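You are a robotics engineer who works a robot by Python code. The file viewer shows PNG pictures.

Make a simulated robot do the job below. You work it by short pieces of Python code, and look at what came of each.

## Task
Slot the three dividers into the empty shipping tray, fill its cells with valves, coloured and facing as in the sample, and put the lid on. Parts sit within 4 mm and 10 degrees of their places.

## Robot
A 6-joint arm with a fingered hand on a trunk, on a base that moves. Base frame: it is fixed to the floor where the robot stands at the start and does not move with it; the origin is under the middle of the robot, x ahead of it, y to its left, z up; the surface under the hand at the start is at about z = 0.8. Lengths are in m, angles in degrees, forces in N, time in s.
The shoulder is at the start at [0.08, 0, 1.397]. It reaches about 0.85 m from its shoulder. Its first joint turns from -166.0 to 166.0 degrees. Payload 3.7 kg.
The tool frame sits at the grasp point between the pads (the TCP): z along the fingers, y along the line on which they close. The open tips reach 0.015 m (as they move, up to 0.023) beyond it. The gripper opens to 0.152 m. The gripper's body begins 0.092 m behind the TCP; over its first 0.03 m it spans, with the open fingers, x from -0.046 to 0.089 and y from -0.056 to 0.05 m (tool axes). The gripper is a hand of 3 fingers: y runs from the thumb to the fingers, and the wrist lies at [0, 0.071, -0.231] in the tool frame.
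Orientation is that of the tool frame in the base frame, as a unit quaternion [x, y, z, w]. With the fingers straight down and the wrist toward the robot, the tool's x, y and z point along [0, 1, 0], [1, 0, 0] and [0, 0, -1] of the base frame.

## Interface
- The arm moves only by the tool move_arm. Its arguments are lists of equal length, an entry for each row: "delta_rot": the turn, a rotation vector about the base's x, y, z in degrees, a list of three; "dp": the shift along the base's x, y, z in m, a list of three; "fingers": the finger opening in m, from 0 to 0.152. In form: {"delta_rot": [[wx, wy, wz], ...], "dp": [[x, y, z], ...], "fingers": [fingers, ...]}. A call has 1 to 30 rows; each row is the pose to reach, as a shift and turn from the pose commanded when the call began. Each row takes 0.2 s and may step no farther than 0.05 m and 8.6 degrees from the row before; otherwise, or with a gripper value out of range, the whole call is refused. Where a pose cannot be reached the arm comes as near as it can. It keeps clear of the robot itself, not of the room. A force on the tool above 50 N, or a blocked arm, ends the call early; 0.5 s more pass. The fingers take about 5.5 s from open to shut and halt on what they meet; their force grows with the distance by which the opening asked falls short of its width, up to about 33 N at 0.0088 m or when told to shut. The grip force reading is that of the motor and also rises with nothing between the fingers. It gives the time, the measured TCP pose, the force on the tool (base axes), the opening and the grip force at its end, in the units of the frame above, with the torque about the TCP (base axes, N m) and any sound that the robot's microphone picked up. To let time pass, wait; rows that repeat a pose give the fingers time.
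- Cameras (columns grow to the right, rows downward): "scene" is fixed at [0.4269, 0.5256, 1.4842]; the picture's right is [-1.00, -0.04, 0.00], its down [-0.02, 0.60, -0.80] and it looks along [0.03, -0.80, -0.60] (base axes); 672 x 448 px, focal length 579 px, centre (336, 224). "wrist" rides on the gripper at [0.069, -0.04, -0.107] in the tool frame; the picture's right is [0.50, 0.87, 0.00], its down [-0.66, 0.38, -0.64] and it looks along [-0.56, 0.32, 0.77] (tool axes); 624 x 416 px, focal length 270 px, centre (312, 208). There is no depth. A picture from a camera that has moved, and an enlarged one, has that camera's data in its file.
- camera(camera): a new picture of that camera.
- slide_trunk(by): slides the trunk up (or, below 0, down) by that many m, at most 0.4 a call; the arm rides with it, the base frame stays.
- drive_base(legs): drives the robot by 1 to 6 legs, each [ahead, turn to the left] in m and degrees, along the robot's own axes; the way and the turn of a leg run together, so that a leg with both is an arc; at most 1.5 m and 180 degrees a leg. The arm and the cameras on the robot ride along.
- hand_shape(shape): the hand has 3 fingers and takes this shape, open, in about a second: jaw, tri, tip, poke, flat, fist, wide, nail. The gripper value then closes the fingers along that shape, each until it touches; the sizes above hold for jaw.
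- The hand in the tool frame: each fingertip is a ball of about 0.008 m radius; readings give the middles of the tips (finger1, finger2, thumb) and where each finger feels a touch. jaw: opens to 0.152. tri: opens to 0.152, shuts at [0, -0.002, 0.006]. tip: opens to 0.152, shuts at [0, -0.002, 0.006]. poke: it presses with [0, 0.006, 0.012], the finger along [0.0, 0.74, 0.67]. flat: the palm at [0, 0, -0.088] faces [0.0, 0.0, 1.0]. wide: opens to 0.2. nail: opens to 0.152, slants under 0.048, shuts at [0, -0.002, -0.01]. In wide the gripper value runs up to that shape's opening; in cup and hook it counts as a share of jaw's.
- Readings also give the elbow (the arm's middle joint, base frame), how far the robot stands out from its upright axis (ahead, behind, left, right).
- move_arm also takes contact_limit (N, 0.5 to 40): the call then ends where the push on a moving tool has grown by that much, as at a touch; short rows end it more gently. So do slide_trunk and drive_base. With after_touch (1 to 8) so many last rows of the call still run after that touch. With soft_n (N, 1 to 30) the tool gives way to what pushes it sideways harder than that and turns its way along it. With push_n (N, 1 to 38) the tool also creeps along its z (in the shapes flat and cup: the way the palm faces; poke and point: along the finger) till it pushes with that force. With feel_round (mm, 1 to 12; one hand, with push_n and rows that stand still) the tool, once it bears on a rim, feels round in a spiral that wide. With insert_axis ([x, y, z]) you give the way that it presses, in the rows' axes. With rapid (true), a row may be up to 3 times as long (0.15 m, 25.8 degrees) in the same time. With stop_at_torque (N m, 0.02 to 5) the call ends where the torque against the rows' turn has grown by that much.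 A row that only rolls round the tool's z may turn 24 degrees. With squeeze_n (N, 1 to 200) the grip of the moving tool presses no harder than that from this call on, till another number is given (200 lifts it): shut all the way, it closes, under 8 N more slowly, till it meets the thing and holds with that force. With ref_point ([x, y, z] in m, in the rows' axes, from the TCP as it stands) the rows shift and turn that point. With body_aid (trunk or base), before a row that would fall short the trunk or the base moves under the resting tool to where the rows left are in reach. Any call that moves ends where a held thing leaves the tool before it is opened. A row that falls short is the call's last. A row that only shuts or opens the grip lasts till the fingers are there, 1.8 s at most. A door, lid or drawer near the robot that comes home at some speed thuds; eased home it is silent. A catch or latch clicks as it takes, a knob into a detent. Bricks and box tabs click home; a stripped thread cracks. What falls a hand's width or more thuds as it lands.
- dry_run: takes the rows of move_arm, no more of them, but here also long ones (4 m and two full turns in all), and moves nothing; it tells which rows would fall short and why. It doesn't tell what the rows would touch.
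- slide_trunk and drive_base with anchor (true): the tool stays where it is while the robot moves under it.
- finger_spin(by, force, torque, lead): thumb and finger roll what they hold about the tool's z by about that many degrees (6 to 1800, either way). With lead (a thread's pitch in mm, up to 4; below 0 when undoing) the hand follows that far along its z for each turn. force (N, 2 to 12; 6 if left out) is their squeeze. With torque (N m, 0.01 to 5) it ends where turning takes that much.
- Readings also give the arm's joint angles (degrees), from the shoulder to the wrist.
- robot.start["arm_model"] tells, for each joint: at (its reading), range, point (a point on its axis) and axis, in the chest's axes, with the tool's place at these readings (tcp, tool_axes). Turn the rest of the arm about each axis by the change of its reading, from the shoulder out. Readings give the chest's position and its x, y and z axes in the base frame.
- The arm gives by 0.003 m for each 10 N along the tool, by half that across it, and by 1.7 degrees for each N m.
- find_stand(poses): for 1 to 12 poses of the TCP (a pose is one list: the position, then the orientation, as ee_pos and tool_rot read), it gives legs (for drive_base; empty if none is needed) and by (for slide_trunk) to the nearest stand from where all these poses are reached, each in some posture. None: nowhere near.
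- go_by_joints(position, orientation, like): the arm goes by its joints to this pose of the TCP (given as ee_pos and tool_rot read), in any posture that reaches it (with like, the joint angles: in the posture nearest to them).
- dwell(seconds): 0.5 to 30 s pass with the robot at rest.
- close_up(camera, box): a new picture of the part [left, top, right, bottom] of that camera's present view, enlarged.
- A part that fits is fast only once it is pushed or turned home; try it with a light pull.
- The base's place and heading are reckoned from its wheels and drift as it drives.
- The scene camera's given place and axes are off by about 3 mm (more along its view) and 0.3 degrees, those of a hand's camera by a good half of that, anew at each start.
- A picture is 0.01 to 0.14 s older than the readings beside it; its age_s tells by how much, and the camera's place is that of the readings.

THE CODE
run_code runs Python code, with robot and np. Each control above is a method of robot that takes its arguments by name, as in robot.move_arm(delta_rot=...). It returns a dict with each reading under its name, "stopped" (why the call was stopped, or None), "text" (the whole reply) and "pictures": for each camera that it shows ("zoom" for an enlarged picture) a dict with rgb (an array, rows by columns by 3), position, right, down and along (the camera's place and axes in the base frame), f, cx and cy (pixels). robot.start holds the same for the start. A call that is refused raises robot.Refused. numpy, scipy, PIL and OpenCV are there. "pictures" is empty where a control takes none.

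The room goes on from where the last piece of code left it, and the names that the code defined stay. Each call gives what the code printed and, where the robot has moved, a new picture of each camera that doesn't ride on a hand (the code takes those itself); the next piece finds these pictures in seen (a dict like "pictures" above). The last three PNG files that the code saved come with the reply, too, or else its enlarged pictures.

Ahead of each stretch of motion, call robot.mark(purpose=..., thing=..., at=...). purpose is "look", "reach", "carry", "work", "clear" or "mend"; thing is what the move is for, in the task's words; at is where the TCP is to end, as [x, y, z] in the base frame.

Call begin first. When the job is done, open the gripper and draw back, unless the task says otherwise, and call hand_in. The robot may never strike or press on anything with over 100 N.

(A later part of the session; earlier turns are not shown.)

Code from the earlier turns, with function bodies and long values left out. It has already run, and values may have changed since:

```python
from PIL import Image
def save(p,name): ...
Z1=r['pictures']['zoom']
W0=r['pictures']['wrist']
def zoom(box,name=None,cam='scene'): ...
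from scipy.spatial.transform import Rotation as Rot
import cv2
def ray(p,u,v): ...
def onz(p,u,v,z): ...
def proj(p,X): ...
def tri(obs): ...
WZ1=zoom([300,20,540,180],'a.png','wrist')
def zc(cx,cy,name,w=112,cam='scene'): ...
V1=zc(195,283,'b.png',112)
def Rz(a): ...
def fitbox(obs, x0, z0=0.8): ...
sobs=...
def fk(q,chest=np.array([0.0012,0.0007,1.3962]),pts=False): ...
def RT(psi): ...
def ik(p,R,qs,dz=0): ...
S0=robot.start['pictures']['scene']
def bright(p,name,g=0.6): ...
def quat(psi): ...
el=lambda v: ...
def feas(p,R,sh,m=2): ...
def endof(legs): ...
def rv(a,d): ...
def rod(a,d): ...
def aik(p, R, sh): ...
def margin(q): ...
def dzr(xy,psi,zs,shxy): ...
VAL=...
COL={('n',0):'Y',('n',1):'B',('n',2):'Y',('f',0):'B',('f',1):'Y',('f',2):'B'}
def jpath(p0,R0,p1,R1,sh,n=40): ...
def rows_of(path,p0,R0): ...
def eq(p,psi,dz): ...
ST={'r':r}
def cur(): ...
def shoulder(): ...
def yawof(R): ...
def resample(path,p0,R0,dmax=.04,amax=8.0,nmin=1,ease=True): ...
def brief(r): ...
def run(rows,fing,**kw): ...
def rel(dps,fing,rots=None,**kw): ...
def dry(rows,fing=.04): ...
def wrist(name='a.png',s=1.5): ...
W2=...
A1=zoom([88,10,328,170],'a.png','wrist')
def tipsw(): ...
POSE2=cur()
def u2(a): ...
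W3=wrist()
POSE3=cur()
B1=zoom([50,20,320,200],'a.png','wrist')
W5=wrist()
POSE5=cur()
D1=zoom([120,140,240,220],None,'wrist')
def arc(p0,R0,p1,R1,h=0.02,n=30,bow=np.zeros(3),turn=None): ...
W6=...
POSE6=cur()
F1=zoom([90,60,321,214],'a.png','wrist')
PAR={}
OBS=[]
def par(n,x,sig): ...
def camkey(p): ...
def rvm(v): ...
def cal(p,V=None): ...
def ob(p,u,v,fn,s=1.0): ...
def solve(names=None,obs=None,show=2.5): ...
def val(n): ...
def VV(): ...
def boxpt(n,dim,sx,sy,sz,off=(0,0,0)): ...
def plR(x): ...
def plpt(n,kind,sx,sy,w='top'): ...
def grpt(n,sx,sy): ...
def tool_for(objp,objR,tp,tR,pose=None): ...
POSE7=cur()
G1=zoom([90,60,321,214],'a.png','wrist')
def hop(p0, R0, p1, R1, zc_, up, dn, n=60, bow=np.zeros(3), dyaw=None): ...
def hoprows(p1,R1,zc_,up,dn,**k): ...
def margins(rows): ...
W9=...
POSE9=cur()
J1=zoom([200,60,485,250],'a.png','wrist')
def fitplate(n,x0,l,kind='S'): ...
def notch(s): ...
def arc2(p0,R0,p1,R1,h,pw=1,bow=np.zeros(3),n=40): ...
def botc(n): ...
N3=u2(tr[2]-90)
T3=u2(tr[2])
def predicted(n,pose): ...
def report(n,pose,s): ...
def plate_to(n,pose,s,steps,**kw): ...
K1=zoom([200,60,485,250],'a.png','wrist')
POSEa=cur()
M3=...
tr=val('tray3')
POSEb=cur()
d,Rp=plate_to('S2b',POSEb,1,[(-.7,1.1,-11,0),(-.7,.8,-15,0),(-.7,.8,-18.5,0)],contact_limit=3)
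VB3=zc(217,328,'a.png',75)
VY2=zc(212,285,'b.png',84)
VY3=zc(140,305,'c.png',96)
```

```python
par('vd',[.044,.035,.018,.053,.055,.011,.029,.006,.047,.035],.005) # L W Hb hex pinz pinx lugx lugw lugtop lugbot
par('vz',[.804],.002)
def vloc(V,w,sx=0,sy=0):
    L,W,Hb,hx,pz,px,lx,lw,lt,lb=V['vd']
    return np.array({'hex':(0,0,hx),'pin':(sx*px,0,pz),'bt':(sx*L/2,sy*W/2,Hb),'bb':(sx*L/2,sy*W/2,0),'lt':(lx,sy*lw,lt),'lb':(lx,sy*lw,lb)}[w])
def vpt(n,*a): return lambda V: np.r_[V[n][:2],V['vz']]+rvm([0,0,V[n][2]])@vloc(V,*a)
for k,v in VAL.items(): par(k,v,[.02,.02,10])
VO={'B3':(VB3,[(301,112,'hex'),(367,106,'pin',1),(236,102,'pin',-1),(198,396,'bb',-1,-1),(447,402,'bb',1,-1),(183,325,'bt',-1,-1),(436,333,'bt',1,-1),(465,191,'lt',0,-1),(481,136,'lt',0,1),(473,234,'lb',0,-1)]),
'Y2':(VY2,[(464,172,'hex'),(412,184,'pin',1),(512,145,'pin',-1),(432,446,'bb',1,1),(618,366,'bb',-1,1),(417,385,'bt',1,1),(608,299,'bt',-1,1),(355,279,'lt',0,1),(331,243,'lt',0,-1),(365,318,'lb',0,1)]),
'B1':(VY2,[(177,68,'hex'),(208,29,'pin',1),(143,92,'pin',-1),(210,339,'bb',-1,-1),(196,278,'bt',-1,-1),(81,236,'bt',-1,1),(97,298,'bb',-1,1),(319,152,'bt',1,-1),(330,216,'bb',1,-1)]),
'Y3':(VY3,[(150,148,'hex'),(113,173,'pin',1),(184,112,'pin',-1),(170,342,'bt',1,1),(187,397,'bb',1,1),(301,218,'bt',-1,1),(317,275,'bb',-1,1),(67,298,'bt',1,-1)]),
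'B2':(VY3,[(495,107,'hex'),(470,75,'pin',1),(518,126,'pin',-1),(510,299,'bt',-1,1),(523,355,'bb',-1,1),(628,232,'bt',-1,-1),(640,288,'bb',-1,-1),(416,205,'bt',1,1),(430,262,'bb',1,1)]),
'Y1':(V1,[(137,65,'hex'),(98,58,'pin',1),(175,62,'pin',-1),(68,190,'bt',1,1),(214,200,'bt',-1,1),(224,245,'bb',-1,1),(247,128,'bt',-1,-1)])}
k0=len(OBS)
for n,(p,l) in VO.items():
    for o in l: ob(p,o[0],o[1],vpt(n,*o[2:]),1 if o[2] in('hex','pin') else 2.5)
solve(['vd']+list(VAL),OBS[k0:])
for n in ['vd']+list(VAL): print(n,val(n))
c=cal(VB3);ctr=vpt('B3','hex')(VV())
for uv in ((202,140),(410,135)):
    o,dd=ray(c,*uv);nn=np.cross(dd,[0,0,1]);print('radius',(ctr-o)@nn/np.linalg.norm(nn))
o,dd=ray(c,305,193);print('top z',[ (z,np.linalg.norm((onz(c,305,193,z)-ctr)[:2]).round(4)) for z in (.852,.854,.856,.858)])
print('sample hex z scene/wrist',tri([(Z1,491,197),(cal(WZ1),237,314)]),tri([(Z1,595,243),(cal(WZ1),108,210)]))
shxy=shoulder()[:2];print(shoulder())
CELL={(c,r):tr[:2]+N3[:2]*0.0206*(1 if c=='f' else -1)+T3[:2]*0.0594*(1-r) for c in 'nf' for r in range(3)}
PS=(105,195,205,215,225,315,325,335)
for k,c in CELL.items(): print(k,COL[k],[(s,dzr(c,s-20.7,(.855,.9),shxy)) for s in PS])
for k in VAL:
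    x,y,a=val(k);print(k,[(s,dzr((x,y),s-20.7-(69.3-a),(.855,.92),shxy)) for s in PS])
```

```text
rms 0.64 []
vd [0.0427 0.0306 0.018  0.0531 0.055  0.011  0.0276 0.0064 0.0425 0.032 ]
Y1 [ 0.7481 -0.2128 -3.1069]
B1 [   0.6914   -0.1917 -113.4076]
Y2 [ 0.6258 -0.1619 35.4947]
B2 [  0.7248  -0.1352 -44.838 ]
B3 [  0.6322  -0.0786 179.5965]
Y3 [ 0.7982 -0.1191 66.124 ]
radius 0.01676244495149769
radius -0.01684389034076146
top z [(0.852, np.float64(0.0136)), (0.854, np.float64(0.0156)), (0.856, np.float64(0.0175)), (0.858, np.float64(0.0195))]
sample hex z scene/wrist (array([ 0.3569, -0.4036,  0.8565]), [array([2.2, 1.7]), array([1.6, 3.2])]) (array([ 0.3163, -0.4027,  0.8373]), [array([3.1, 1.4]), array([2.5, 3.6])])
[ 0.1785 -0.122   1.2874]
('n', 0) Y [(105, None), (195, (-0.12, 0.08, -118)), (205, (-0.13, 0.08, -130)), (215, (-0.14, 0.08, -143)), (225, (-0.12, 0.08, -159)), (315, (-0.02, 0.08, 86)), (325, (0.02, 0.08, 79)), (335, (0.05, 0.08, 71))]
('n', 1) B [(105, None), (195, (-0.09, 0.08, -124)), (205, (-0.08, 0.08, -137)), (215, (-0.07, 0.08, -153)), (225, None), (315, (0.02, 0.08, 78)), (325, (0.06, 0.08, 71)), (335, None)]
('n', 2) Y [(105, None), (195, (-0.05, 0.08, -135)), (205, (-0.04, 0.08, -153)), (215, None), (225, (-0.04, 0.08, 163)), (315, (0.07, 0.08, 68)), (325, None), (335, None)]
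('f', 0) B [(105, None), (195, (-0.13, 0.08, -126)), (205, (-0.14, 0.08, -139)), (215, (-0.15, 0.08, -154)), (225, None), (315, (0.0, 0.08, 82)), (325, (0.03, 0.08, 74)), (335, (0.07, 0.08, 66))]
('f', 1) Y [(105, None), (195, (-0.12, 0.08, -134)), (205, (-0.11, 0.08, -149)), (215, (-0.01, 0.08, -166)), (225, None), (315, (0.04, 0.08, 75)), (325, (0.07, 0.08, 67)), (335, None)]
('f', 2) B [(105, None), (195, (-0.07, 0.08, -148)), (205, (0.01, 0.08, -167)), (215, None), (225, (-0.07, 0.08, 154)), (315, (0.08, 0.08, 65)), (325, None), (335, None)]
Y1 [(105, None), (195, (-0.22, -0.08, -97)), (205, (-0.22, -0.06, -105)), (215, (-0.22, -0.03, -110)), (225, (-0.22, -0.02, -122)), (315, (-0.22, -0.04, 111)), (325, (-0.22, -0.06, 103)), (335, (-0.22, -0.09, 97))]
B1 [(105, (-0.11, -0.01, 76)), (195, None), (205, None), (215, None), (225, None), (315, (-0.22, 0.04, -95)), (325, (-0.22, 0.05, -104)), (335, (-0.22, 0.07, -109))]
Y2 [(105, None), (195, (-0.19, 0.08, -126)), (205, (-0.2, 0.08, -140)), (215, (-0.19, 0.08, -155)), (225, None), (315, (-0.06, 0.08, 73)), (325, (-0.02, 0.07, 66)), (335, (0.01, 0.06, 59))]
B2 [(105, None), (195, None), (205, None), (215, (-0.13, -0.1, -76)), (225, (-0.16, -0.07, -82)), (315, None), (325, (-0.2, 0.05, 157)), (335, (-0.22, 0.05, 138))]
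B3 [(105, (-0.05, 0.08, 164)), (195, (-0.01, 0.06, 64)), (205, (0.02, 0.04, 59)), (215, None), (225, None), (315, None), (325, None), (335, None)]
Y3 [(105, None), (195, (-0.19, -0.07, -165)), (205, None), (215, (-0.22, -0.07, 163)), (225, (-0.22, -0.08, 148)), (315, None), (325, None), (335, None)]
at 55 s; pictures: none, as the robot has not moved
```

```python
def trunk(by,**k):
    r=robot.slide_trunk(by=float(by),**k);ST['r']=r;brief(r)
def dznow(): return 0.083-ST['r']['trunk travel left (down, up)'][1]
p0,R0=cur();robot.mark(purpose='clear',thing='second short divider',at=list(map(float,p0+[0,0,.04])))
trunk(.04)
def gpose(n,ps,z=None):
    x,y,a=val(n);return np.array([x,y,val('vz')[0]+.0503 if z is None else z]),RT(a+ps-90)
g,Rg=gpose('Y1',325,.88)
robot.mark(purpose='reach',thing='yellow valve',at=list(map(float,gpose('Y1',325)[0])))
p0,R0=cur();rows=resample(arc2(p0,R0,g,Rg,.015),p0,R0);print(margins(rows))
if dry(rows):
    run(rows,.047)
    Q1=zoom([130,10,490,250],'a.png','wrist');N2=zc(368,343,'b.png',112);N3z=zc(345,400,'c.png',112)
    V=VV()
    for n in ('Y1','B1','B2','Y2'): print(n,[proj(cal(Q1),vpt(n,*a)(V)).round(1) for a in (('hex',),('pin',1),('pin',-1))])
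```

```text
stop None pos [0.4186 0.0099 0.8925] yaw -110.10 z [0.0047 0.0723] F [0.4, 0.1, -0.8] T [-0.02, -0.01, 0.01] w 0.0188 gf 0.0 q [-47.4, -7.2, 0.0, 135.0, 36.6, -98.8, 138.7] trunk [-0.688, 0.152]
    fingertips: [[0.0159, 0.0079, 0.0058], [-0.0148, 0.0096, 0.0058], [0.0006, -0.017, 0.0055]]
[14, 12, 11, 11, 12, 13, 16, 20, 25, 28, 17]
11 every row is in reach
stop None pos [ 0.7487 -0.2146  0.8795] yaw -127.70 z [ 0.0012 -0.0025] F [-0.3, -0.9, 0.2] T [0.01, 0.01, -0.05] w 0.0472 gf 0.0 q [-18.9, 49.8, 0.0, 42.7, 37.4, -77.9, 108.9] trunk [-0.688, 0.152]
    fingertips: [[0.0274, 0.016, 0.006], [-0.0267, 0.0164, 0.0051], [0.0003, -0.0314, 0.006]]
    joints allow a turn about the tool's z of: [50.0, -10.0]
Y1 [array([316.1, 270.1]), array([313.2, 242.6]), array([318.7, 301.1])]
B1 [array([283.5, 395.1]), array([309.5, 403.6]), array([256.5, 393.5])]
B2 [array([118.7, 348. ]), array([128.9, 332.8]), array([105.9, 368.7])]
Y2 [array([248.5, 490.2]), array([231.1, 484.5]), array([264.3, 502.4])]
at 59 s; pictures: scene, a.png, b.png, c.png
```

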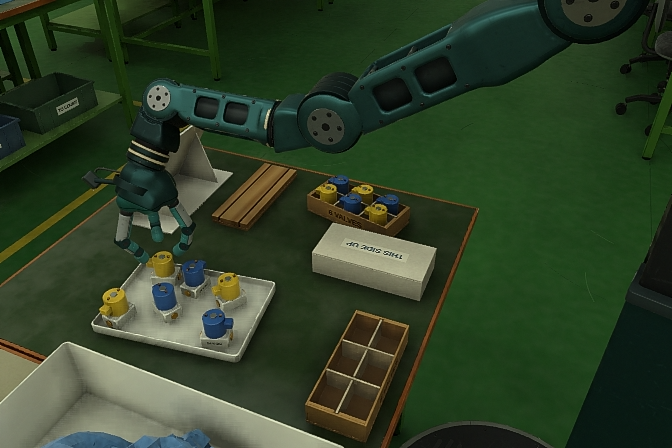

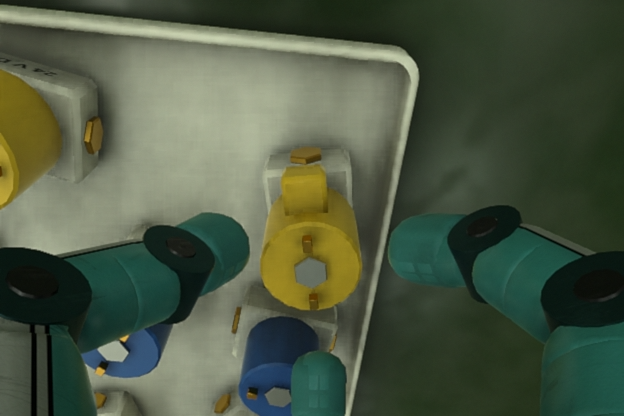

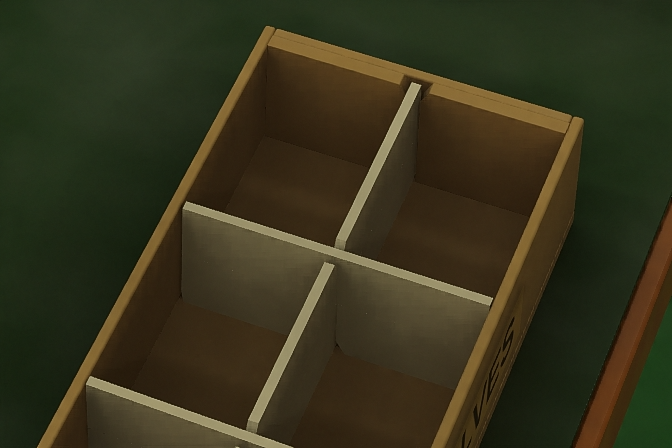

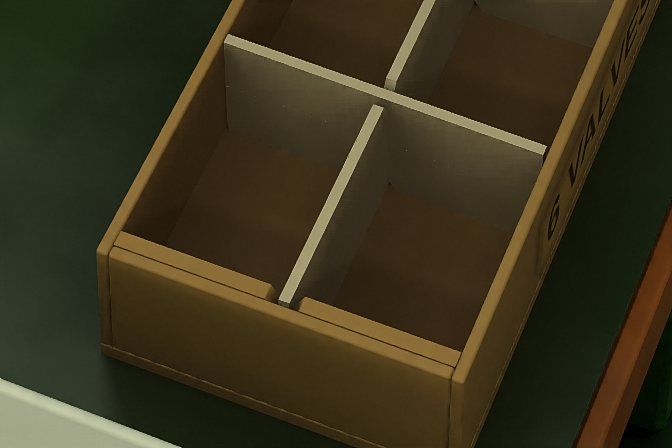

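```python
for n,u,v,a in [('Y1',311,273,('hex',)),('Y1',307,245,('pin',1)),('Y1',314,304,('pin',-1)),('B1',278,398,('hex',)),('B1',252,396,('pin',-1)),('B2',114,351,('hex',)),('B2',101,372,('pin',-1))]: ob(Q1,u,v,vpt(n,*a))
par('tray4',val('tray3'),[.01,.01,3])
for p,u,v,s in [(N2,265,25,(-1,-1,1)),(N2,584,119,(-1,1,1)),(N2,574,219,(-1,1,0)),(N3z,96,251,(1,-1,1)),(N3z,464,383,(1,1,1)),(N3z,101,352,(1,-1,0))]: ob(p,u,v,boxpt('tray4','trayd',*s),1.2)
solve()
for n in ['scene','wrist','tz','vz','vd','tray4']+list(VAL): print(n,val(n))
```

```text
rms 0.68 [((340.0, 400.0), [2.8, -0.3]), ((54.0, 115.0), [4.8, 1.3])]
scene [-0.0036  0.0037  0.     -0.0804 -0.0996  0.0404]
wrist [-0.0005  0.0012 -0.0027  0.0298 -0.0458 -0.0997]
tz [0.8009]
vz [0.8051]
vd [0.0426 0.0306 0.018  0.053  0.055  0.011  0.0275 0.0063 0.0425 0.032 ]
tray4 [ 0.4103 -0.0136 69.6263]
Y1 [ 0.7476 -0.2113 -2.7854]
B1 [   0.6909   -0.1902 -113.3608]
Y2 [ 0.6255 -0.1605 35.5716]
B2 [  0.7242  -0.1338 -44.8015]
B3 [  0.6318  -0.0774 179.6664]
Y3 [ 0.7975 -0.1177 66.1883]
at 59 s; pictures: none, as the robot has not moved
```

```python
def down_grip(n,ps,sq=18):
    g,Rg=gpose(n,ps,.855)
    run([(g+[0,0,z],Rg) for z in (.018,.009,.003,0)],[.047,.047,.044,.040])
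    p0,R0=cur();e=g-p0;print('err',e)
    if np.linalg.norm(e)>.0018: rel([e,e],[.036,0],squeeze_n=sq)
    else: rel([[0,0,0]],0,squeeze_n=sq)
down_grip('Y1',325)
Q1=zoom([190,90,430,250],'a.png','wrist');Q2=zc(163,262,'b.png',100)
```

```text
stop None pos [ 0.7464 -0.2093  0.8549] yaw -128.17 z [ 0.0012 -0.0025] F [-0.7, -0.2, -1.1] T [-0.04, 0.01, -0.01] w 0.0392 gf 0.0 q [-19.3, 49.8, 0.0, 37.3, 38.0, -73.1, 106.3] trunk [-0.688, 0.152]
    fingertips: [[0.0207, 0.0107, 0.0029], [-0.0194, 0.0109, 0.0043], [0.0001, -0.0226, 0.0037]]
    touch: [[0.0155, 0.0076, 0.0036], [-0.0135, 0.0087, 0.0042], [0.0003, -0.0165, 0.0044]]
    joints allow a turn about the tool's z of: [50.0, -10.0]
err [ 0.0012 -0.002   0.0001]
stop None pos [ 0.7479 -0.2111  0.8547] yaw -128.17 z [ 0.0012 -0.0025] F [0.1, 0.4, -0.2] T [0.0, 0.01, -0.03] w 0.0344 gf 15.6 q [-19.2, 50.5, 0.0, 35.8, 38.2, -72.5, 105.5] trunk [-0.688, 0.152]
    fingertips: [[0.0192, 0.0111, 0.005], [-0.0186, 0.0114, 0.0052], [-0.0004, -0.0228, 0.0053]]
    touch: [[0.0138, 0.008, 0.0047], [-0.0142, 0.0092, 0.0048], [-0.0001, -0.0182, 0.0049]]
    joints allow a turn about the tool's z of: [50.0, -10.0]
at 61 s; pictures: scene, a.png, b.png
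```

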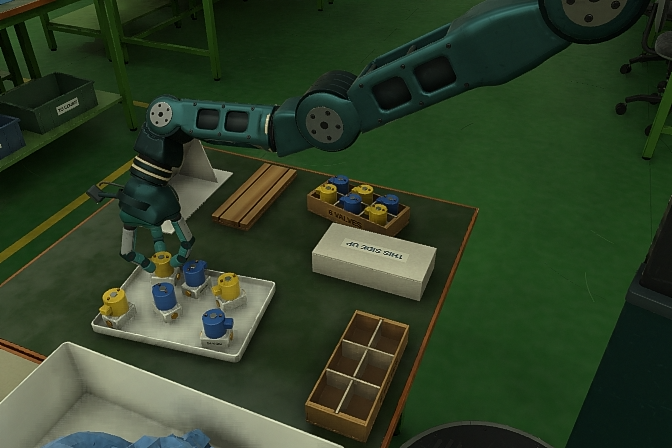

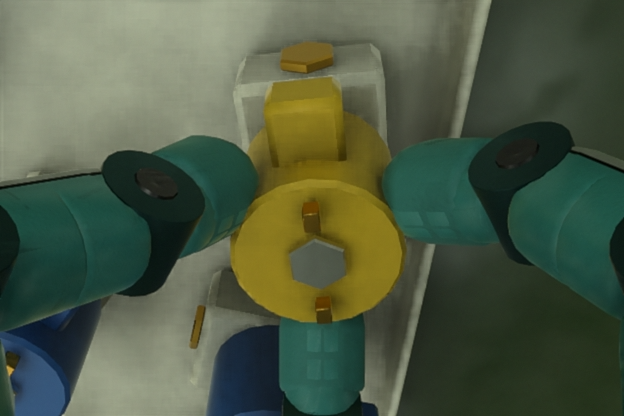

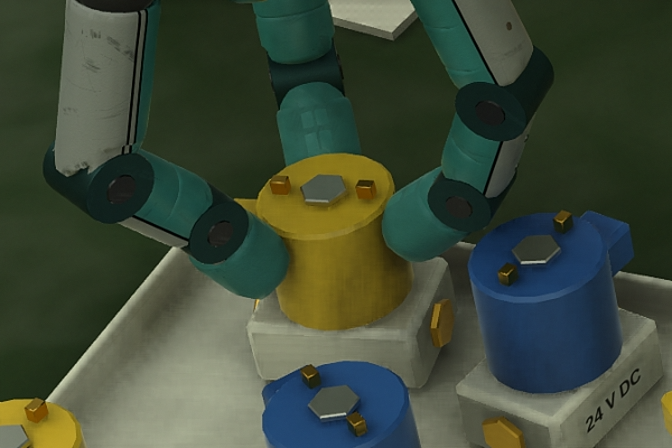

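```python
tr=val('tray4');N3=u2(tr[2]-90);T3=u2(tr[2]);rim=val('tz')[0]+val('trayd')[2]
def cell(c,r,z): return np.r_[tr[:2],z]+N3*0.0206*(1 if c=='f' else -1)+T3*(0.0593*(1-r)-0.002)
robot.mark(purpose='carry',thing='yellow valve',at=list(map(float,cell('n',0,.854))))
trunk(.09)
Q1=zoom([190,90,430,250],'a.png','wrist');Q2=zc(150,228,'b.png',100)
```

```text
stop None pos [ 0.7502 -0.2101  0.9442] yaw -128.17 z [ 0.0012 -0.0025] F [-1.2, -0.2, -1.7] T [0.05, 0.0, -0.03] w 0.0347 gf 18.4 q [-19.1, 50.7, 0.0, 35.2, 38.3, -72.3, 105.3] trunk [-0.778, 0.062]
    fingertips: [[0.0191, 0.0113, 0.0038], [-0.0186, 0.0114, 0.0052], [-0.0004, -0.0228, 0.0053]]
    touch: [[0.0158, 0.0082, 0.0037], [-0.0137, 0.0085, 0.0056], [-0.0002, -0.0184, 0.005]]
at 63 s; pictures: scene, a.png, b.png
```

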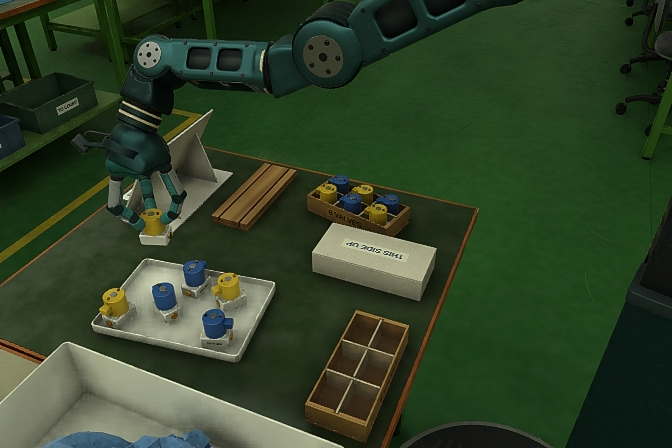

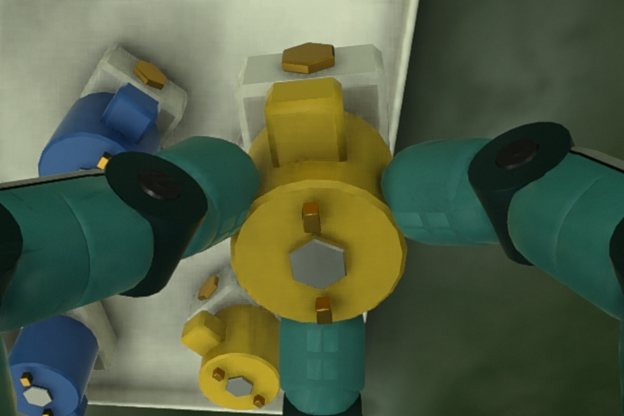

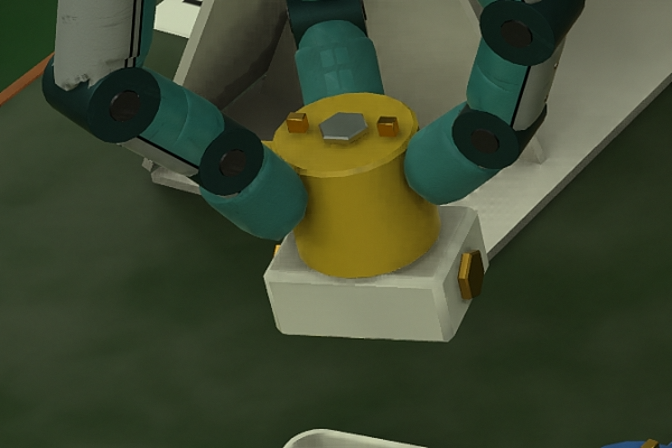

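```python
def hpt(n,*a): return lambda V: V[n][:3]+plR(V[n])@vloc(V,*a)
HELD={}
def fitheld(l,ps,show=True):
    p0,R0=cur();n='held';par(n,np.r_[p0+R0[:,2]*.0497,yawof(R0)-ps+90,0,0],[.003,.003,.002,8,2,2])
    obs=[(o[0],np.array(o[1:3],float),hpt(n,*o[3:]),1.2 if o[3] in('hex','pin') else 2.5) for o in l]
    for o in obs: camkey(o[0])
    solve([n],obs);x=val(n);HELD['p']=R0.T@(x[:3]-p0);HELD['R']=R0.T@plR(x);print('valve',x,'in tool',HELD['p']);del PAR[n]
def vtool(pos,yaw):
    R=Rz(yaw)@HELD['R'].T;return np.array(pos)-R@HELD['p'],R
def vreport(c,r):
    p0,R0=cur();d=p0+R0@HELD['p']-cell(c,r,val('tz')[0]+.003);print('valve n,t,z mm',np.round(np.array([d@N3,d@T3,d[2]])*1e3,1),Rot.from_matrix(R0@HELD['R']).as_euler('ZYX',degrees=True).round(1));return d
fitheld([(Q1,317,265,'hex'),(Q1,311,222,'pin',1),(Q1,324,316,'pin',-1),(Q1,238,90,'bt',1,1),(Q1,386,76,'bt',1,-1),(Q1,245,57,'bb',1,1),(Q1,379,43,'bb',1,-1),
(Q2,343,125,'hex'),(Q2,297,117,'pin',1),(Q2,388,120,'pin',-1),(Q2,262,277,'bt',1,1),(Q2,438,286,'bt',-1,1),(Q2,449,343,'bb',-1,1),(Q2,278,335,'bb',1,1),(Q2,477,208,'bt',-1,-1)],325)
def carry_rows(g,Rg,zc_,pw=1.,bow=np.zeros(3),n=50):
    # level flight, sinking only at the end
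    p0,R0=cur();w=Rot.from_matrix(Rg@R0.T).as_rotvec();path=[]
    for s in np.linspace(0,1,n+1)[1:]:
        X_=p0+(g-p0)*s+bow*np.sin(np.pi*s);X_[2]=zc_+(p0[2]-zc_)*(1-s)**3+(g[2]-zc_)*s**8
        path.append((X_,Rot.from_rotvec(w*s**pw).as_matrix()@R0))
    return resample(path,p0,R0)
g,Rg=vtool(cell('n',0,rim+.007),tr[2]);print(g,Rg[:,2])
rows=carry_rows(g,Rg,.915,1.3);print(margins(rows))
if dry(rows,0.):
    run(rows,0.);vreport('n',0)
    Q1=zoom([100,0,520,280],'a.png','wrist');Q2=zc(350,385,'b.png',160)
    V=VV();print([proj(cal(Q1),boxpt('tray4','trayd',*s)(V)).round(1) for s in ((1,1,1),(1,-1,1),(1,1,0),(1,-1,0))])
```

```text
rms 0.92 []
valve [   0.7491   -0.2118    0.8947 -361.8219   -0.453    -1.1227] in tool [0.     0.0019 0.0495]
[0.4107 0.0489 0.8947] [-0.0183 -0.0002 -0.9998]
[19, 32, 27, 22, 18, 14, 10, 7, 5, 4, 3, 4]
12 every row is in reach
stop None pos [0.4065 0.0464 0.8957] yaw -56.54 z [-0.0203 -0.0019] F [0.4, 0.6, -0.7] T [-0.01, 0.05, -0.02] w 0.0347 gf 17.9 q [-56.5, -0.2, 0.0, 108.4, 43.1, -111.9, 94.4] trunk [-0.778, 0.062]
    fingertips: [[0.0191, 0.0113, 0.0038], [-0.0186, 0.0114, 0.0052], [-0.0004, -0.0228, 0.0053]]
    touch: [[0.0155, 0.0076, 0.0046], [-0.0147, 0.009, 0.0049], [0.0003, -0.018, 0.0048]]
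    joints allow a turn about the tool's z of: [80.0, 0.0]
valve n,t,z mm [-3.2 -3.9 42.3] [69.8  0.1  0.1]
[array([262.6, 115.5]), array([493.4,  90.4]), array([272.3,  92.1]), array([466.3,  70.1])]
at 65 s; pictures: scene, a.png, b.png
```

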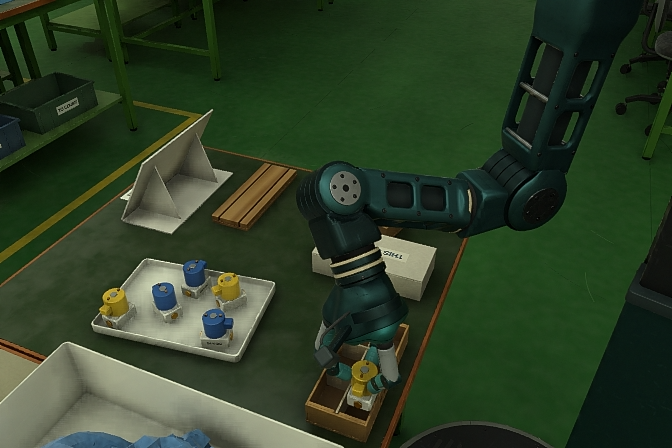

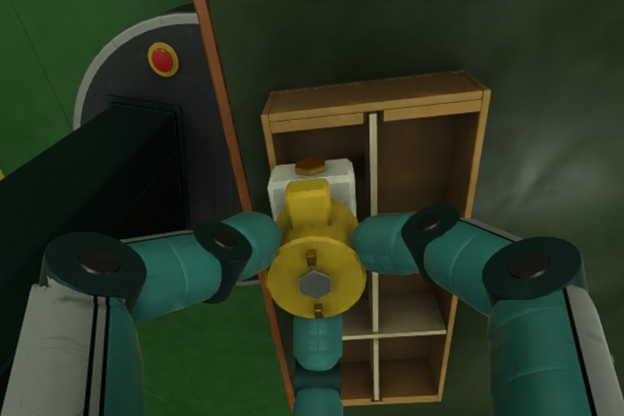

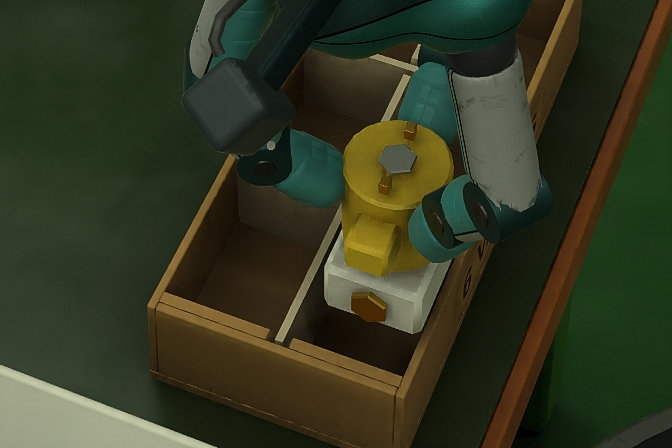

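```python
def vto(c,r,zs,gain=1.,**kw):
    p0,R0=cur();rows=[]
    for z in zs:
        g,Rg=vtool(cell(c,r,val('tz')[0]+.003+z/1e3),tr[2]);g[:2]=p0[:2]+(g[:2]-p0[:2])*gain;rows.append((g,Rg))
    run(rows,0.,**kw);return vreport(c,r)
p0,R0=cur();print(proj(cal(Q2),p0+R0@(HELD['p']+HELD['R']@[0,0,.053])))
d=vto('n',0,[40,36.5])
if abs(d@N3)<.003 and -.002<d@T3<.004:
    d=vto('n',0,[30,24,18,12],.7,contact_limit=4)
    if ST['r']['stopped'] is None: d=vto('n',0,[7,3,0,-2.5],.7,contact_limit=3)
Q1=zoom([190,90,430,250],'a.png','wrist');Q2=zc(350,395,'b.png',130)
```

```text
[397.0143 147.2899]
stop None pos [0.4123 0.0494 0.8894] yaw -56.65 z [-0.0209  0.    ] F [-0.7, 0.6, -1.1] T [-0.04, 0.0, -0.03] w 0.0347 gf 18.3 q [-56.4, 0.7, 0.0, 106.2, 42.9, -110.9, 93.4] trunk [-0.778, 0.062]
    fingertips: [[0.0191, 0.0113, 0.0038], [-0.0186, 0.0114, 0.0052], [-0.0004, -0.0228, 0.0053]]
    touch: [[0.0143, 0.0078, 0.0035], [-0.0135, 0.0085, 0.0055], [-0.0007, -0.0184, 0.0045]]
    joints allow a turn about the tool's z of: [80.0, 0.0]
valve n,t,z mm [ 1.2  1.  36. ] [69.7  0.   0.1]
stop None pos [0.4108 0.0508 0.8655] yaw -56.90 z [-0.014  -0.0021] F [-0.2, 0.3, -1.7] T [0.02, 0.01, 0.0] w 0.0347 gf 18.1 q [-56.8, 0.0, 0.0, 101.8, 41.6, -106.6, 90.2] trunk [-0.778, 0.062]
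    fingertips: [[0.0191, 0.0113, 0.0038], [-0.0186, 0.0114, 0.0052], [-0.0004, -0.0228, 0.0053]]
    touch: [[0.0149, 0.0074, 0.004], [-0.014, 0.0091, 0.005], [0.0009, -0.0182, 0.0049]]
    joints allow a turn about the tool's z of: [80.0, -10.0]
valve n,t,z mm [-0.4  1.8 12.1] [69.5  0.  -0.3]
stop stopped in row 4: the force on the tool changed by as much as was asked; the commanded pose now lies on the row's line, as far along as the tool got pos [0.4115 0.0473 0.8532] yaw -56.90 z [-0.0165 -0.0007] F [0.4, 0.6, 0.1] T [0.02, -0.04, -0.01] w 0.0345 gf 17.9 q [-56.4, -0.3, 0.0, 99.8, 41.2, -105.0, 88.2] trunk [-0.778, 0.062]
    fingertips: [[0.0191, 0.0113, 0.0038], [-0.0186, 0.0114, 0.0052], [-0.0004, -0.0228, 0.0053]]
    touch: [[0.0137, 0.0081, 0.0054], [-0.0138, 0.0091, 0.0054], [0.0004, -0.0183, 0.0049]]
    joints allow a turn about the tool's z of: [80.0, -10.0]
    stopped in row 4: the force on the tool changed by as much as was asked; the commanded pose now lies on the row's line, as far along as the tool got
valve n,t,z mm [ 1.4 -1.2 -0.2] [69.5 -0.  -0.1]
at 69 s; pictures: scene, a.png, b.png
```

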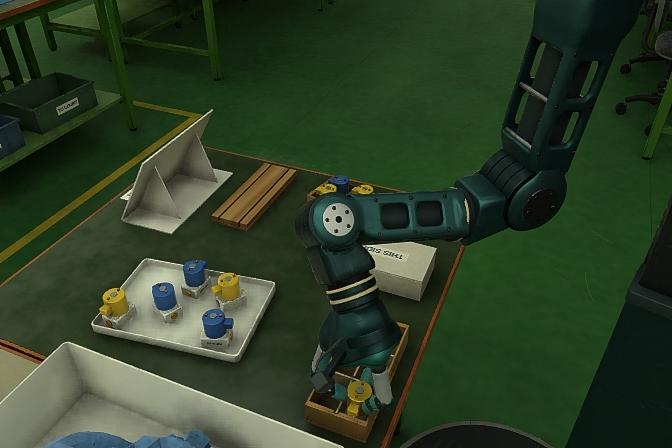

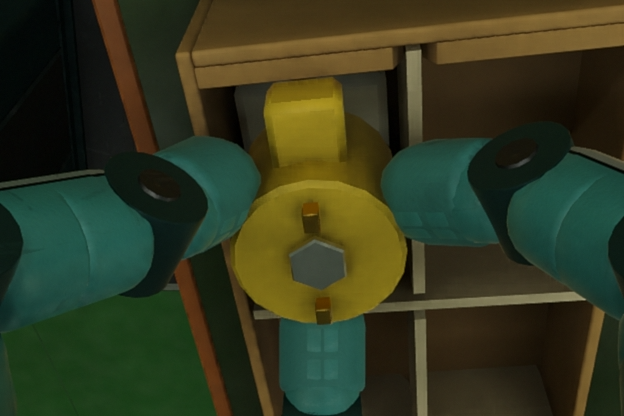

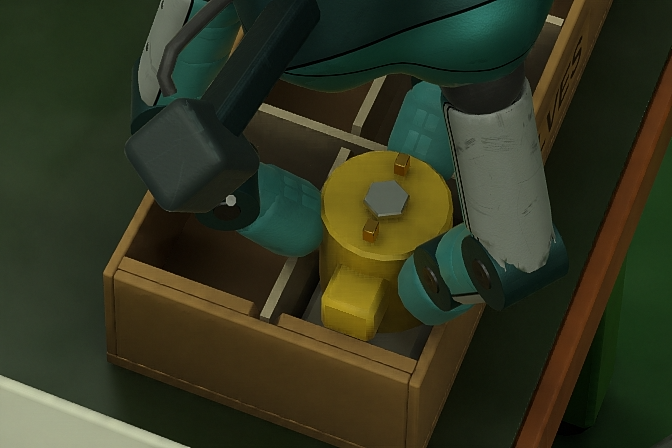

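```python
p0,R0=cur();print(proj(cal(Q2),p0+R0@(HELD['p']+HELD['R']@[0,0,.053])))
V=VV();print([proj(cal(Q2),boxpt('tray4','trayd',*s)(V)).round(1) for s in ((1,1,1),(1,-1,1),(1,-1,0))])
hz=val('tz')[0]+.003+.053
d=onz(cal(Q2),386,199,hz)-cell('n',0,hz);print(d@N3,d@T3)
print(tri([(cal(Q2),386,199),(cal(Q1),317,263)]),p0,proj(cal(Q1),boxpt('tray4','trayd',1,1,1)(V)))
# sample: hex positions in its tray
xs,_=fitbox([(cal(p),u,v,s) for p,u,v,s in sobs],[.42,-.42,-34,.19,.085,.037],val('tz')[0]);print(xs)
for uv in [(236,96),(360,146),(491,197),(173,143),(299,194),(431,248)]:
    print((Rz(xs[2]).T@(onz(cal(Z1),*uv,hz)-np.r_[xs[:2],hz]))[:2])
```

```text
[386.8899 189.6613]
[array([420.1, 386.7]), array([103. , 273.3]), array([107.8, 360.9])]
0.0003335245865433275 0.0017036330910856806
(array([0.412 , 0.0501, 0.8578]), [array([-0.3,  2.5]), array([0.4, 3.2])]) [0.4115 0.0473 0.8532] [176.4042  62.5033]
[  0.4175  -0.4189 -34.2061   0.1887   0.0857   0.0373]
[ 0.0592 -0.0229]
[-0.0006 -0.0219]
[-0.06  -0.022]
[0.0588 0.0191]
[-0.0007  0.0191]
[-0.0601  0.0195]
at 69 s; pictures: none, as the robot has not moved
```

```python
def overlay(p,name,pts=(),circ=(),lines=()):
    im=p['rgb'].astype(np.uint8).copy();c=cal(p)
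    for X_ in pts: cv2.drawMarker(im,tuple(int(round(x)) for x in proj(c,X_)),(255,0,0),cv2.MARKER_CROSS,9,1)
    for X_,r_ in circ: cv2.circle(im,tuple(int(round(x)) for x in proj(c,X_)),int(r_*c['f']/((X_-c['position'])@c['along'])),(255,0,255),1,cv2.LINE_AA)
    for l in lines: cv2.polylines(im,[np.round(proj(c,np.array(l))*8).astype(np.int32)],True,(255,0,0),1,cv2.LINE_AA,3)
    Image.fromarray(im).save(name)
def vlines(pos,R):
    V=VV();a=np.linspace(0,2*np.pi,40)
    return [pos+np.c_[.0168*np.cos(a),.0168*np.sin(a),a*0+.051]@R.T,pos+np.array([vloc(V,'bt',*s) for s in ((1,1),(1,-1),(-1,-1),(-1,1))])@R.T]
def traylines(n): V=VV();return [[boxpt(n,'trayd',*s,1)(V) for s in ((1,1),(1,-1),(-1,-1),(-1,1))]]
for p,nm in ((Q1,'a.png'),(Q2,'b.png')): overlay(p,nm,[],[(t,.008) for t in tipsw()],vlines(p0+R0@HELD['p'],R0@HELD['R'])+traylines('tray4'))
print(Q1['position'],p0+R0@[.069,-.04,-.107]);print(robot.camera(camera='wrist')['text'])
```

```text
[0.4498 0.1205 0.9616] [0.4492 0.1186 0.9595]
taken
at 69 s; pictures: a.png, b.png
```

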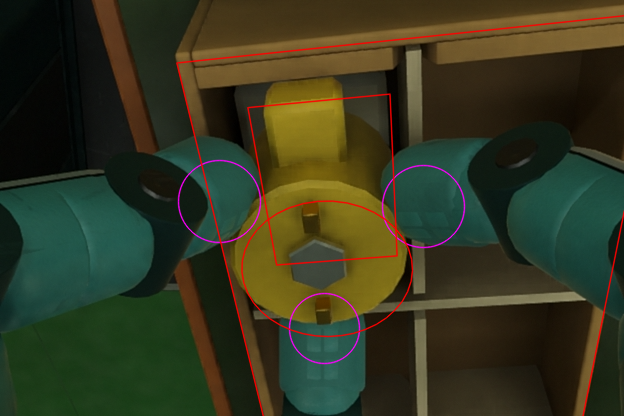

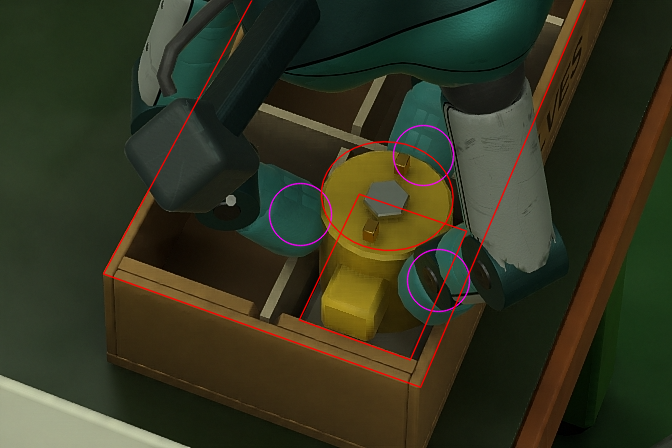

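```python
def cM(p): return np.c_[p['right'],p['down'],p['along']]
for ps_,pp in (((np.array(robot.start['ee_pos']),Rot.from_quat(robot.start['tool_rot']).as_matrix()),W0),(POSE2,W2),(POSE2,A1),(POSE3,W3),(POSE3,B1),(POSE5,W5),(POSE5,D1),(POSE6,W6),(POSE6,F1),(POSE7,G1),(POSE9,W9),(POSE9,J1),(POSEa,K1),(POSEb,M3),(cur(),Q1),(cur(),wrist(None))):
    print(ps_[1].T@(pp['position']-ps_[0]),Rot.from_matrix(ps_[1].T@cM(pp)).as_rotvec(degrees=True), pp['position']-ps_[0]-ps_[1]@[.0693,-.04,-.107])
```

```text
[ 0.0703 -0.0392 -0.1064] [-36.4043 -20.8569  57.4163] [ 0.0008  0.001  -0.0006]
[ 0.067  -0.0402 -0.107 ] [-36.3409 -21.0169  57.5834] [-0.0013  0.0019 -0.    ]
[ 0.067  -0.0402 -0.107 ] [-36.3409 -21.0169  57.5834] [-0.0013  0.0019 -0.    ]
[ 0.0688 -0.0402 -0.1064] [-36.1741 -20.9646  57.3971] [-0.0002  0.0005 -0.0006]
[ 0.0688 -0.0402 -0.1064] [-36.1741 -20.9646  57.3971] [-0.0002  0.0005 -0.0006]
[ 0.0667 -0.04   -0.1077] [-36.3418 -21.0369  57.3963] [-0.0016  0.002   0.0007]
[ 0.0667 -0.04   -0.1077] [-36.3418 -21.0369  57.3963] [-0.0016  0.002   0.0007]
[ 0.0688 -0.0399 -0.1061] [-36.1725 -20.9853  57.44  ] [-0.0004  0.0003 -0.0009]
[ 0.0688 -0.0399 -0.1061] [-36.1725 -20.9853  57.44  ] [-0.0004  0.0003 -0.0009]
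[ 0.0669 -0.0398 -0.1083] [-36.2384 -21.0171  57.5617] [-0.0015  0.0017  0.0016]
[ 0.0691 -0.039  -0.1067] [-36.3035 -21.0642  57.5312] [-0.0008  0.0005 -0.0003]
[ 0.0691 -0.039  -0.1067] [-36.3035 -21.0642  57.5312] [-0.0008  0.0005 -0.0003]
[ 0.0684 -0.0393 -0.1076] [-36.3532 -20.9272  57.4115] [-0.0004  0.0011  0.0006]
[ 0.0695 -0.0407 -0.1076] [-36.2365 -20.9514  57.6485] [0.0004 0.0006 0.0007]
[ 0.0705 -0.0413 -0.1091] [-36.2334 -20.8934  57.3368] [0.0003 0.0018 0.0021]
[ 0.0705 -0.0413 -0.1091] [-36.2334 -20.8934  57.3368] [0.0003 0.0018 0.0021]
at 69 s; pictures: none, as the robot has not moved
```

```python
MOUNT=np.array([.0688,-.04,-.1072])
def cur():
    r=ST['r']
    if 'fused' not in r:
        R=Rot.from_quat(r['tool_rot']).as_matrix();w=robot.camera(camera='wrist')['pictures']['wrist']
        r['fused']=((np.array(r['ee_pos'])+w['position']-R@MOUNT)/2,R)
    return r['fused'][0].copy(),r['fused'][1].copy()
def findhex(p,X_,rad=.009):
    c=cal(p);uv=proj(c,X_);s=c['f']/((X_-c['position'])@c['along'])
    im=cv2.GaussianBlur(p['rgb'].astype(np.uint8),(0,0),1.0);hsv=cv2.cvtColor(im,cv2.COLOR_RGB2HSV)
    m=((hsv[...,1]<70)&(hsv[...,2]>62)).astype(np.uint8);m=cv2.morphologyEx(m,cv2.MORPH_OPEN,np.ones((5,5),np.uint8))
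    n,lab,st,ce=cv2.connectedComponentsWithStats(m);A0=2.6*(.0057*s)**2
    cand=[(np.linalg.norm(ce[i]-uv),i) for i in range(1,n) if .3*A0<st[i,4]<1.4*A0 and np.linalg.norm(ce[i]-uv)<rad*s]
    if not cand: return None
    return ce[min(cand)[1]]+.5
def scenehex(X_,name=None):
    uv=proj(cal(S0),X_);z=zc(uv[0],min(uv[1],410),name,112);h=findhex(z,X_)
    return None if h is None else onz(cal(z),*h,X_[2])
print(findhex(Q2,cell('n',0,hz)),findhex(Q1,cell('n',0,hz)))
for n in ('B1','B2','B3','Y2','Y3'):
    X_=vpt(n,'hex')(VV());h=scenehex(X_);print(n,None if h is None else h-X_)
p0,R0=cur();robot.mark(purpose='clear',thing='yellow valve',at=list(map(float,p0+[0,0,.028])))
rel([[0,0,0]],.047)
if ST['r']['grip_width']>.043:
    trunk(.028)
    g,Rg=gpose('B2',321,.88)
    robot.mark(purpose='reach',thing='blue valve',at=list(map(float,gpose('B2',321)[0])))
    p0,R0=cur();rows=resample(arc2(p0,R0,g,Rg,.015),p0,R0);print(margins(rows))
    if dry(rows):
        run(rows,.047)
        Q1=zoom([130,10,490,250],'a.png','wrist');Q2=zc(350,395,'b.png',130)
        X_=vpt('B2','hex')(VV());print(proj(cal(Q1),X_),findhex(Q1,X_))
```

```text
[386.5237 198.6062] [318.0421 264.4837]
B1 [-0.0014  0.0009  0.    ]
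B2 [-0.0001  0.0005  0.    ]
B3 [-0.0001  0.0004  0.    ]
Y2 [-0.0002  0.0004  0.    ]
Y3 [-0.0002  0.0005  0.    ]
stop None pos [0.4121 0.0482 0.8539] yaw -56.90 z [-0.014  -0.0021] F [-0.8, -1.0, 0.2] T [0.0, -0.01, -0.01] w 0.0478 gf 0.1 q [-56.4, -0.3, 0.0, 99.7, 41.2, -105.0, 88.2] trunk [-0.778, 0.062]
    mean force: [-0.15, -0.51, 0.36]
    fingertips: [[0.0275, 0.016, 0.0056], [-0.027, 0.0162, 0.0058], [-0.0002, -0.0317, 0.0049]]
    joints allow a turn about the tool's z of: [80.0, -10.0]
stop None pos [0.4123 0.0485 0.8825] yaw -56.90 z [-0.014  -0.0021] F [0.6, -0.8, -0.4] T [-0.01, -0.02, -0.02] w 0.0467 gf 0.0 q [-56.4, -0.2, 0.0, 99.6, 41.1, -104.9, 88.1] trunk [-0.806, 0.034]
    fingertips: [[0.0275, 0.016, 0.0056], [-0.027, 0.0162, 0.0058], [-0.0002, -0.0317, 0.0049]]
[11, 14, 16, 19, 22, 26, 30, 34, 39, 43, 38, 32, 25, 18, 9, 5]
16 every row is in reach
stop None pos [ 0.7233 -0.1344  0.8809] yaw -174.00 z [0.0068 0.0046] F [0.2, -0.7, -0.1] T [0.0, -0.02, -0.01] w 0.0463 gf 0.0 q [-31.9, 33.8, 0.0, 48.3, 8.6, -42.2, 167.1] trunk [-0.806, 0.034]
    fingertips: [[0.0275, 0.016, 0.0056], [-0.027, 0.0162, 0.0058], [-0.0002, -0.0317, 0.0049]]
    joints allow a turn about the tool's z of: [0.0, -40.0]
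[315.7487 270.7623] [316.3114 272.9832]
at 75 s; pictures: scene, a.png, b.png
```

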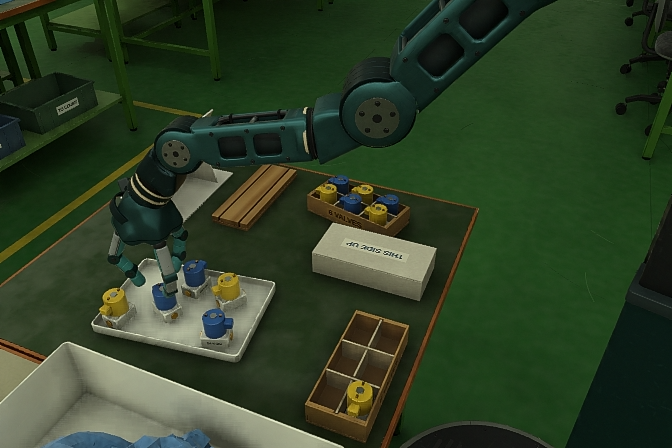

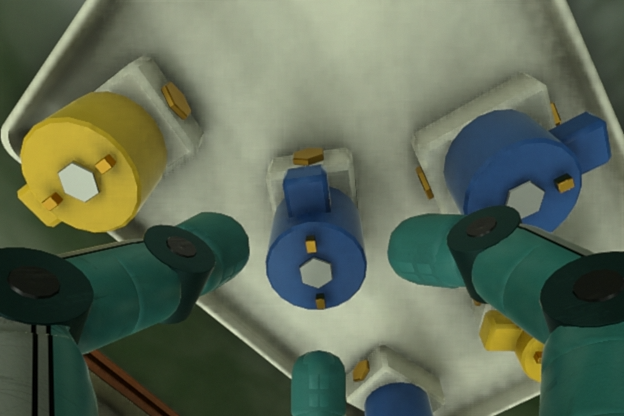

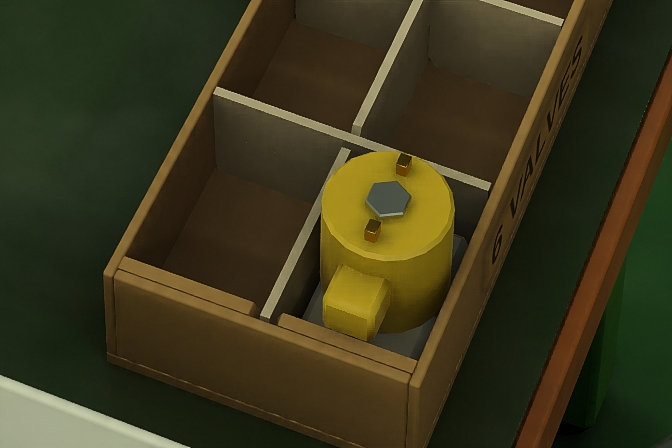

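```python
def down_grip(n,ps,sq=18):
    g,Rg=gpose(n,ps,.855);h=cur()[0][2]-g[2]
    zs=[z for z in (.018,.009) if z<h-.004]
    run([(g+[0,0,z],Rg) for z in zs+[.003,0,0]],[.047]*len(zs)+[.046,.045,0],squeeze_n=sq)
    print('err',g-cur()[0])
    if ST['r']['gripper_force']<9: r=robot.dwell(seconds=.5);ST['r']=r;brief(r)
    return ST['r']['gripper_force']>9 and .03<ST['r']['grip_width']<.038
def lift(h=.062): rel([[0,0,h*s] for s in (.08,.3,.62,.88,1)],0.)
if down_grip('B2',321):
    robot.mark(purpose='carry',thing='blue valve',at=list(map(float,cell('n',1,.854))))
    lift()
Q1=zoom([190,90,430,250],'a.png','wrist');uv=proj(cal(S0),cur()[0]-[0,0,.015]);Q2=zc(*uv,'b.png',100)
```

```text
stop None pos [ 0.7237 -0.1321  0.8544] yaw -173.35 z [-0.0003  0.0056] F [1.0, 0.8, -0.4] T [0.02, 0.01, 0.0] w 0.0295 gf 18.2 q [-32.1, 37.7, 0.0, 35.0, 10.8, -33.5, 164.1] trunk [-0.806, 0.034]
    fingertips: [[0.0203, 0.012, 0.0056], [-0.0201, 0.0105, 0.005], [-0.0001, -0.0192, 0.0055]]
    touch: [[0.0143, 0.0095, 0.0047], [-0.0152, 0.0091, 0.0051], [-0.0004, -0.0149, 0.0047]]
    joints allow a turn about the tool's z of: [0.0, -20.0]
err [ 0.0006 -0.0017  0.0006]
at 78 s; pictures: scene, a.png, b.png
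```

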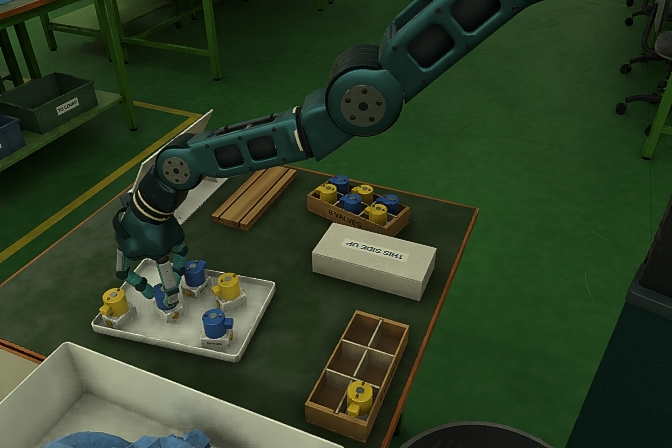

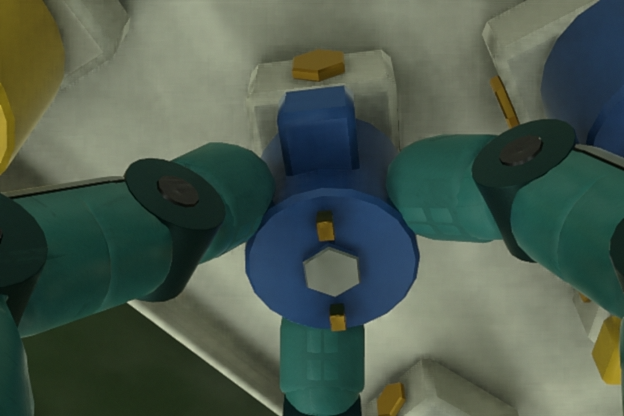

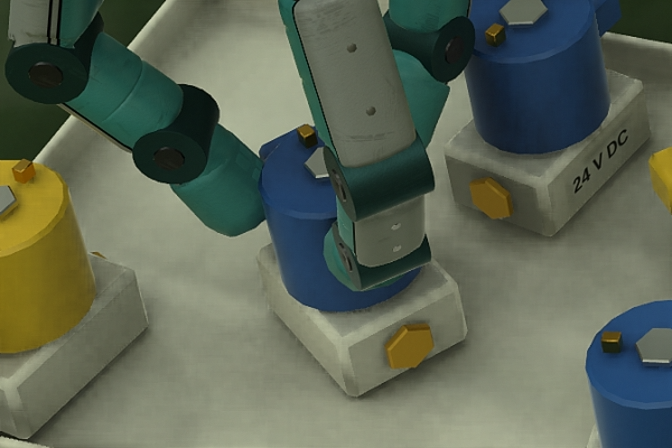

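```python
def down_grip(n,ps,sq=18):
    g,Rg=gpose(n,ps,.855);h=cur()[0][2]-g[2]
    zs=[z for z in (.018,.009) if z<h-.004]
    run([(g+[0,0,z],Rg) for z in zs+[.003,0,0]],[.047]*len(zs)+[.046,.045,0],squeeze_n=sq)
    print('err',g-cur()[0])
    if ST['r']['gripper_force']<9: r=robot.dwell(seconds=.5);ST['r']=r;brief(r)
    return ST['r']['gripper_force']>9 and .022<ST['r']['grip_width']<.042
robot.mark(purpose='carry',thing='blue valve',at=list(map(float,cell('n',1,.854))))
p0,R0=cur();print(aik(p0+[0,0,.062],R0,shoulder()))
lift()
Q1=zoom([190,90,430,250],'a.png','wrist');uv=proj(cal(S0),cur()[0]-[0,0,.015]);Q2=zc(*uv,'b.png',100)
```

```text
[  2.3223  32.3593   0.      58.9078   7.6395 -51.8637 168.5796]
stop None pos [ 0.7249 -0.1325  0.9159] yaw -173.35 z [-0.0003  0.0056] F [-0.1, -0.4, -2.0] T [0.02, -0.01, 0.0] w 0.0296 gf 18.2 q [-32.1, 32.8, 0.0, 58.0, 7.6, -51.4, 168.4] trunk [-0.806, 0.034]
    fingertips: [[0.0203, 0.012, 0.0056], [-0.0201, 0.0105, 0.005], [-0.0001, -0.0192, 0.0055]]
    touch: [[0.0152, 0.0099, 0.0049], [-0.0146, 0.0099, 0.0052], [-0.0001, -0.015, 0.0058]]
    joints allow a turn about the tool's z of: [0.0, -60.0]
at 79 s; pictures: scene, a.png, b.png
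```

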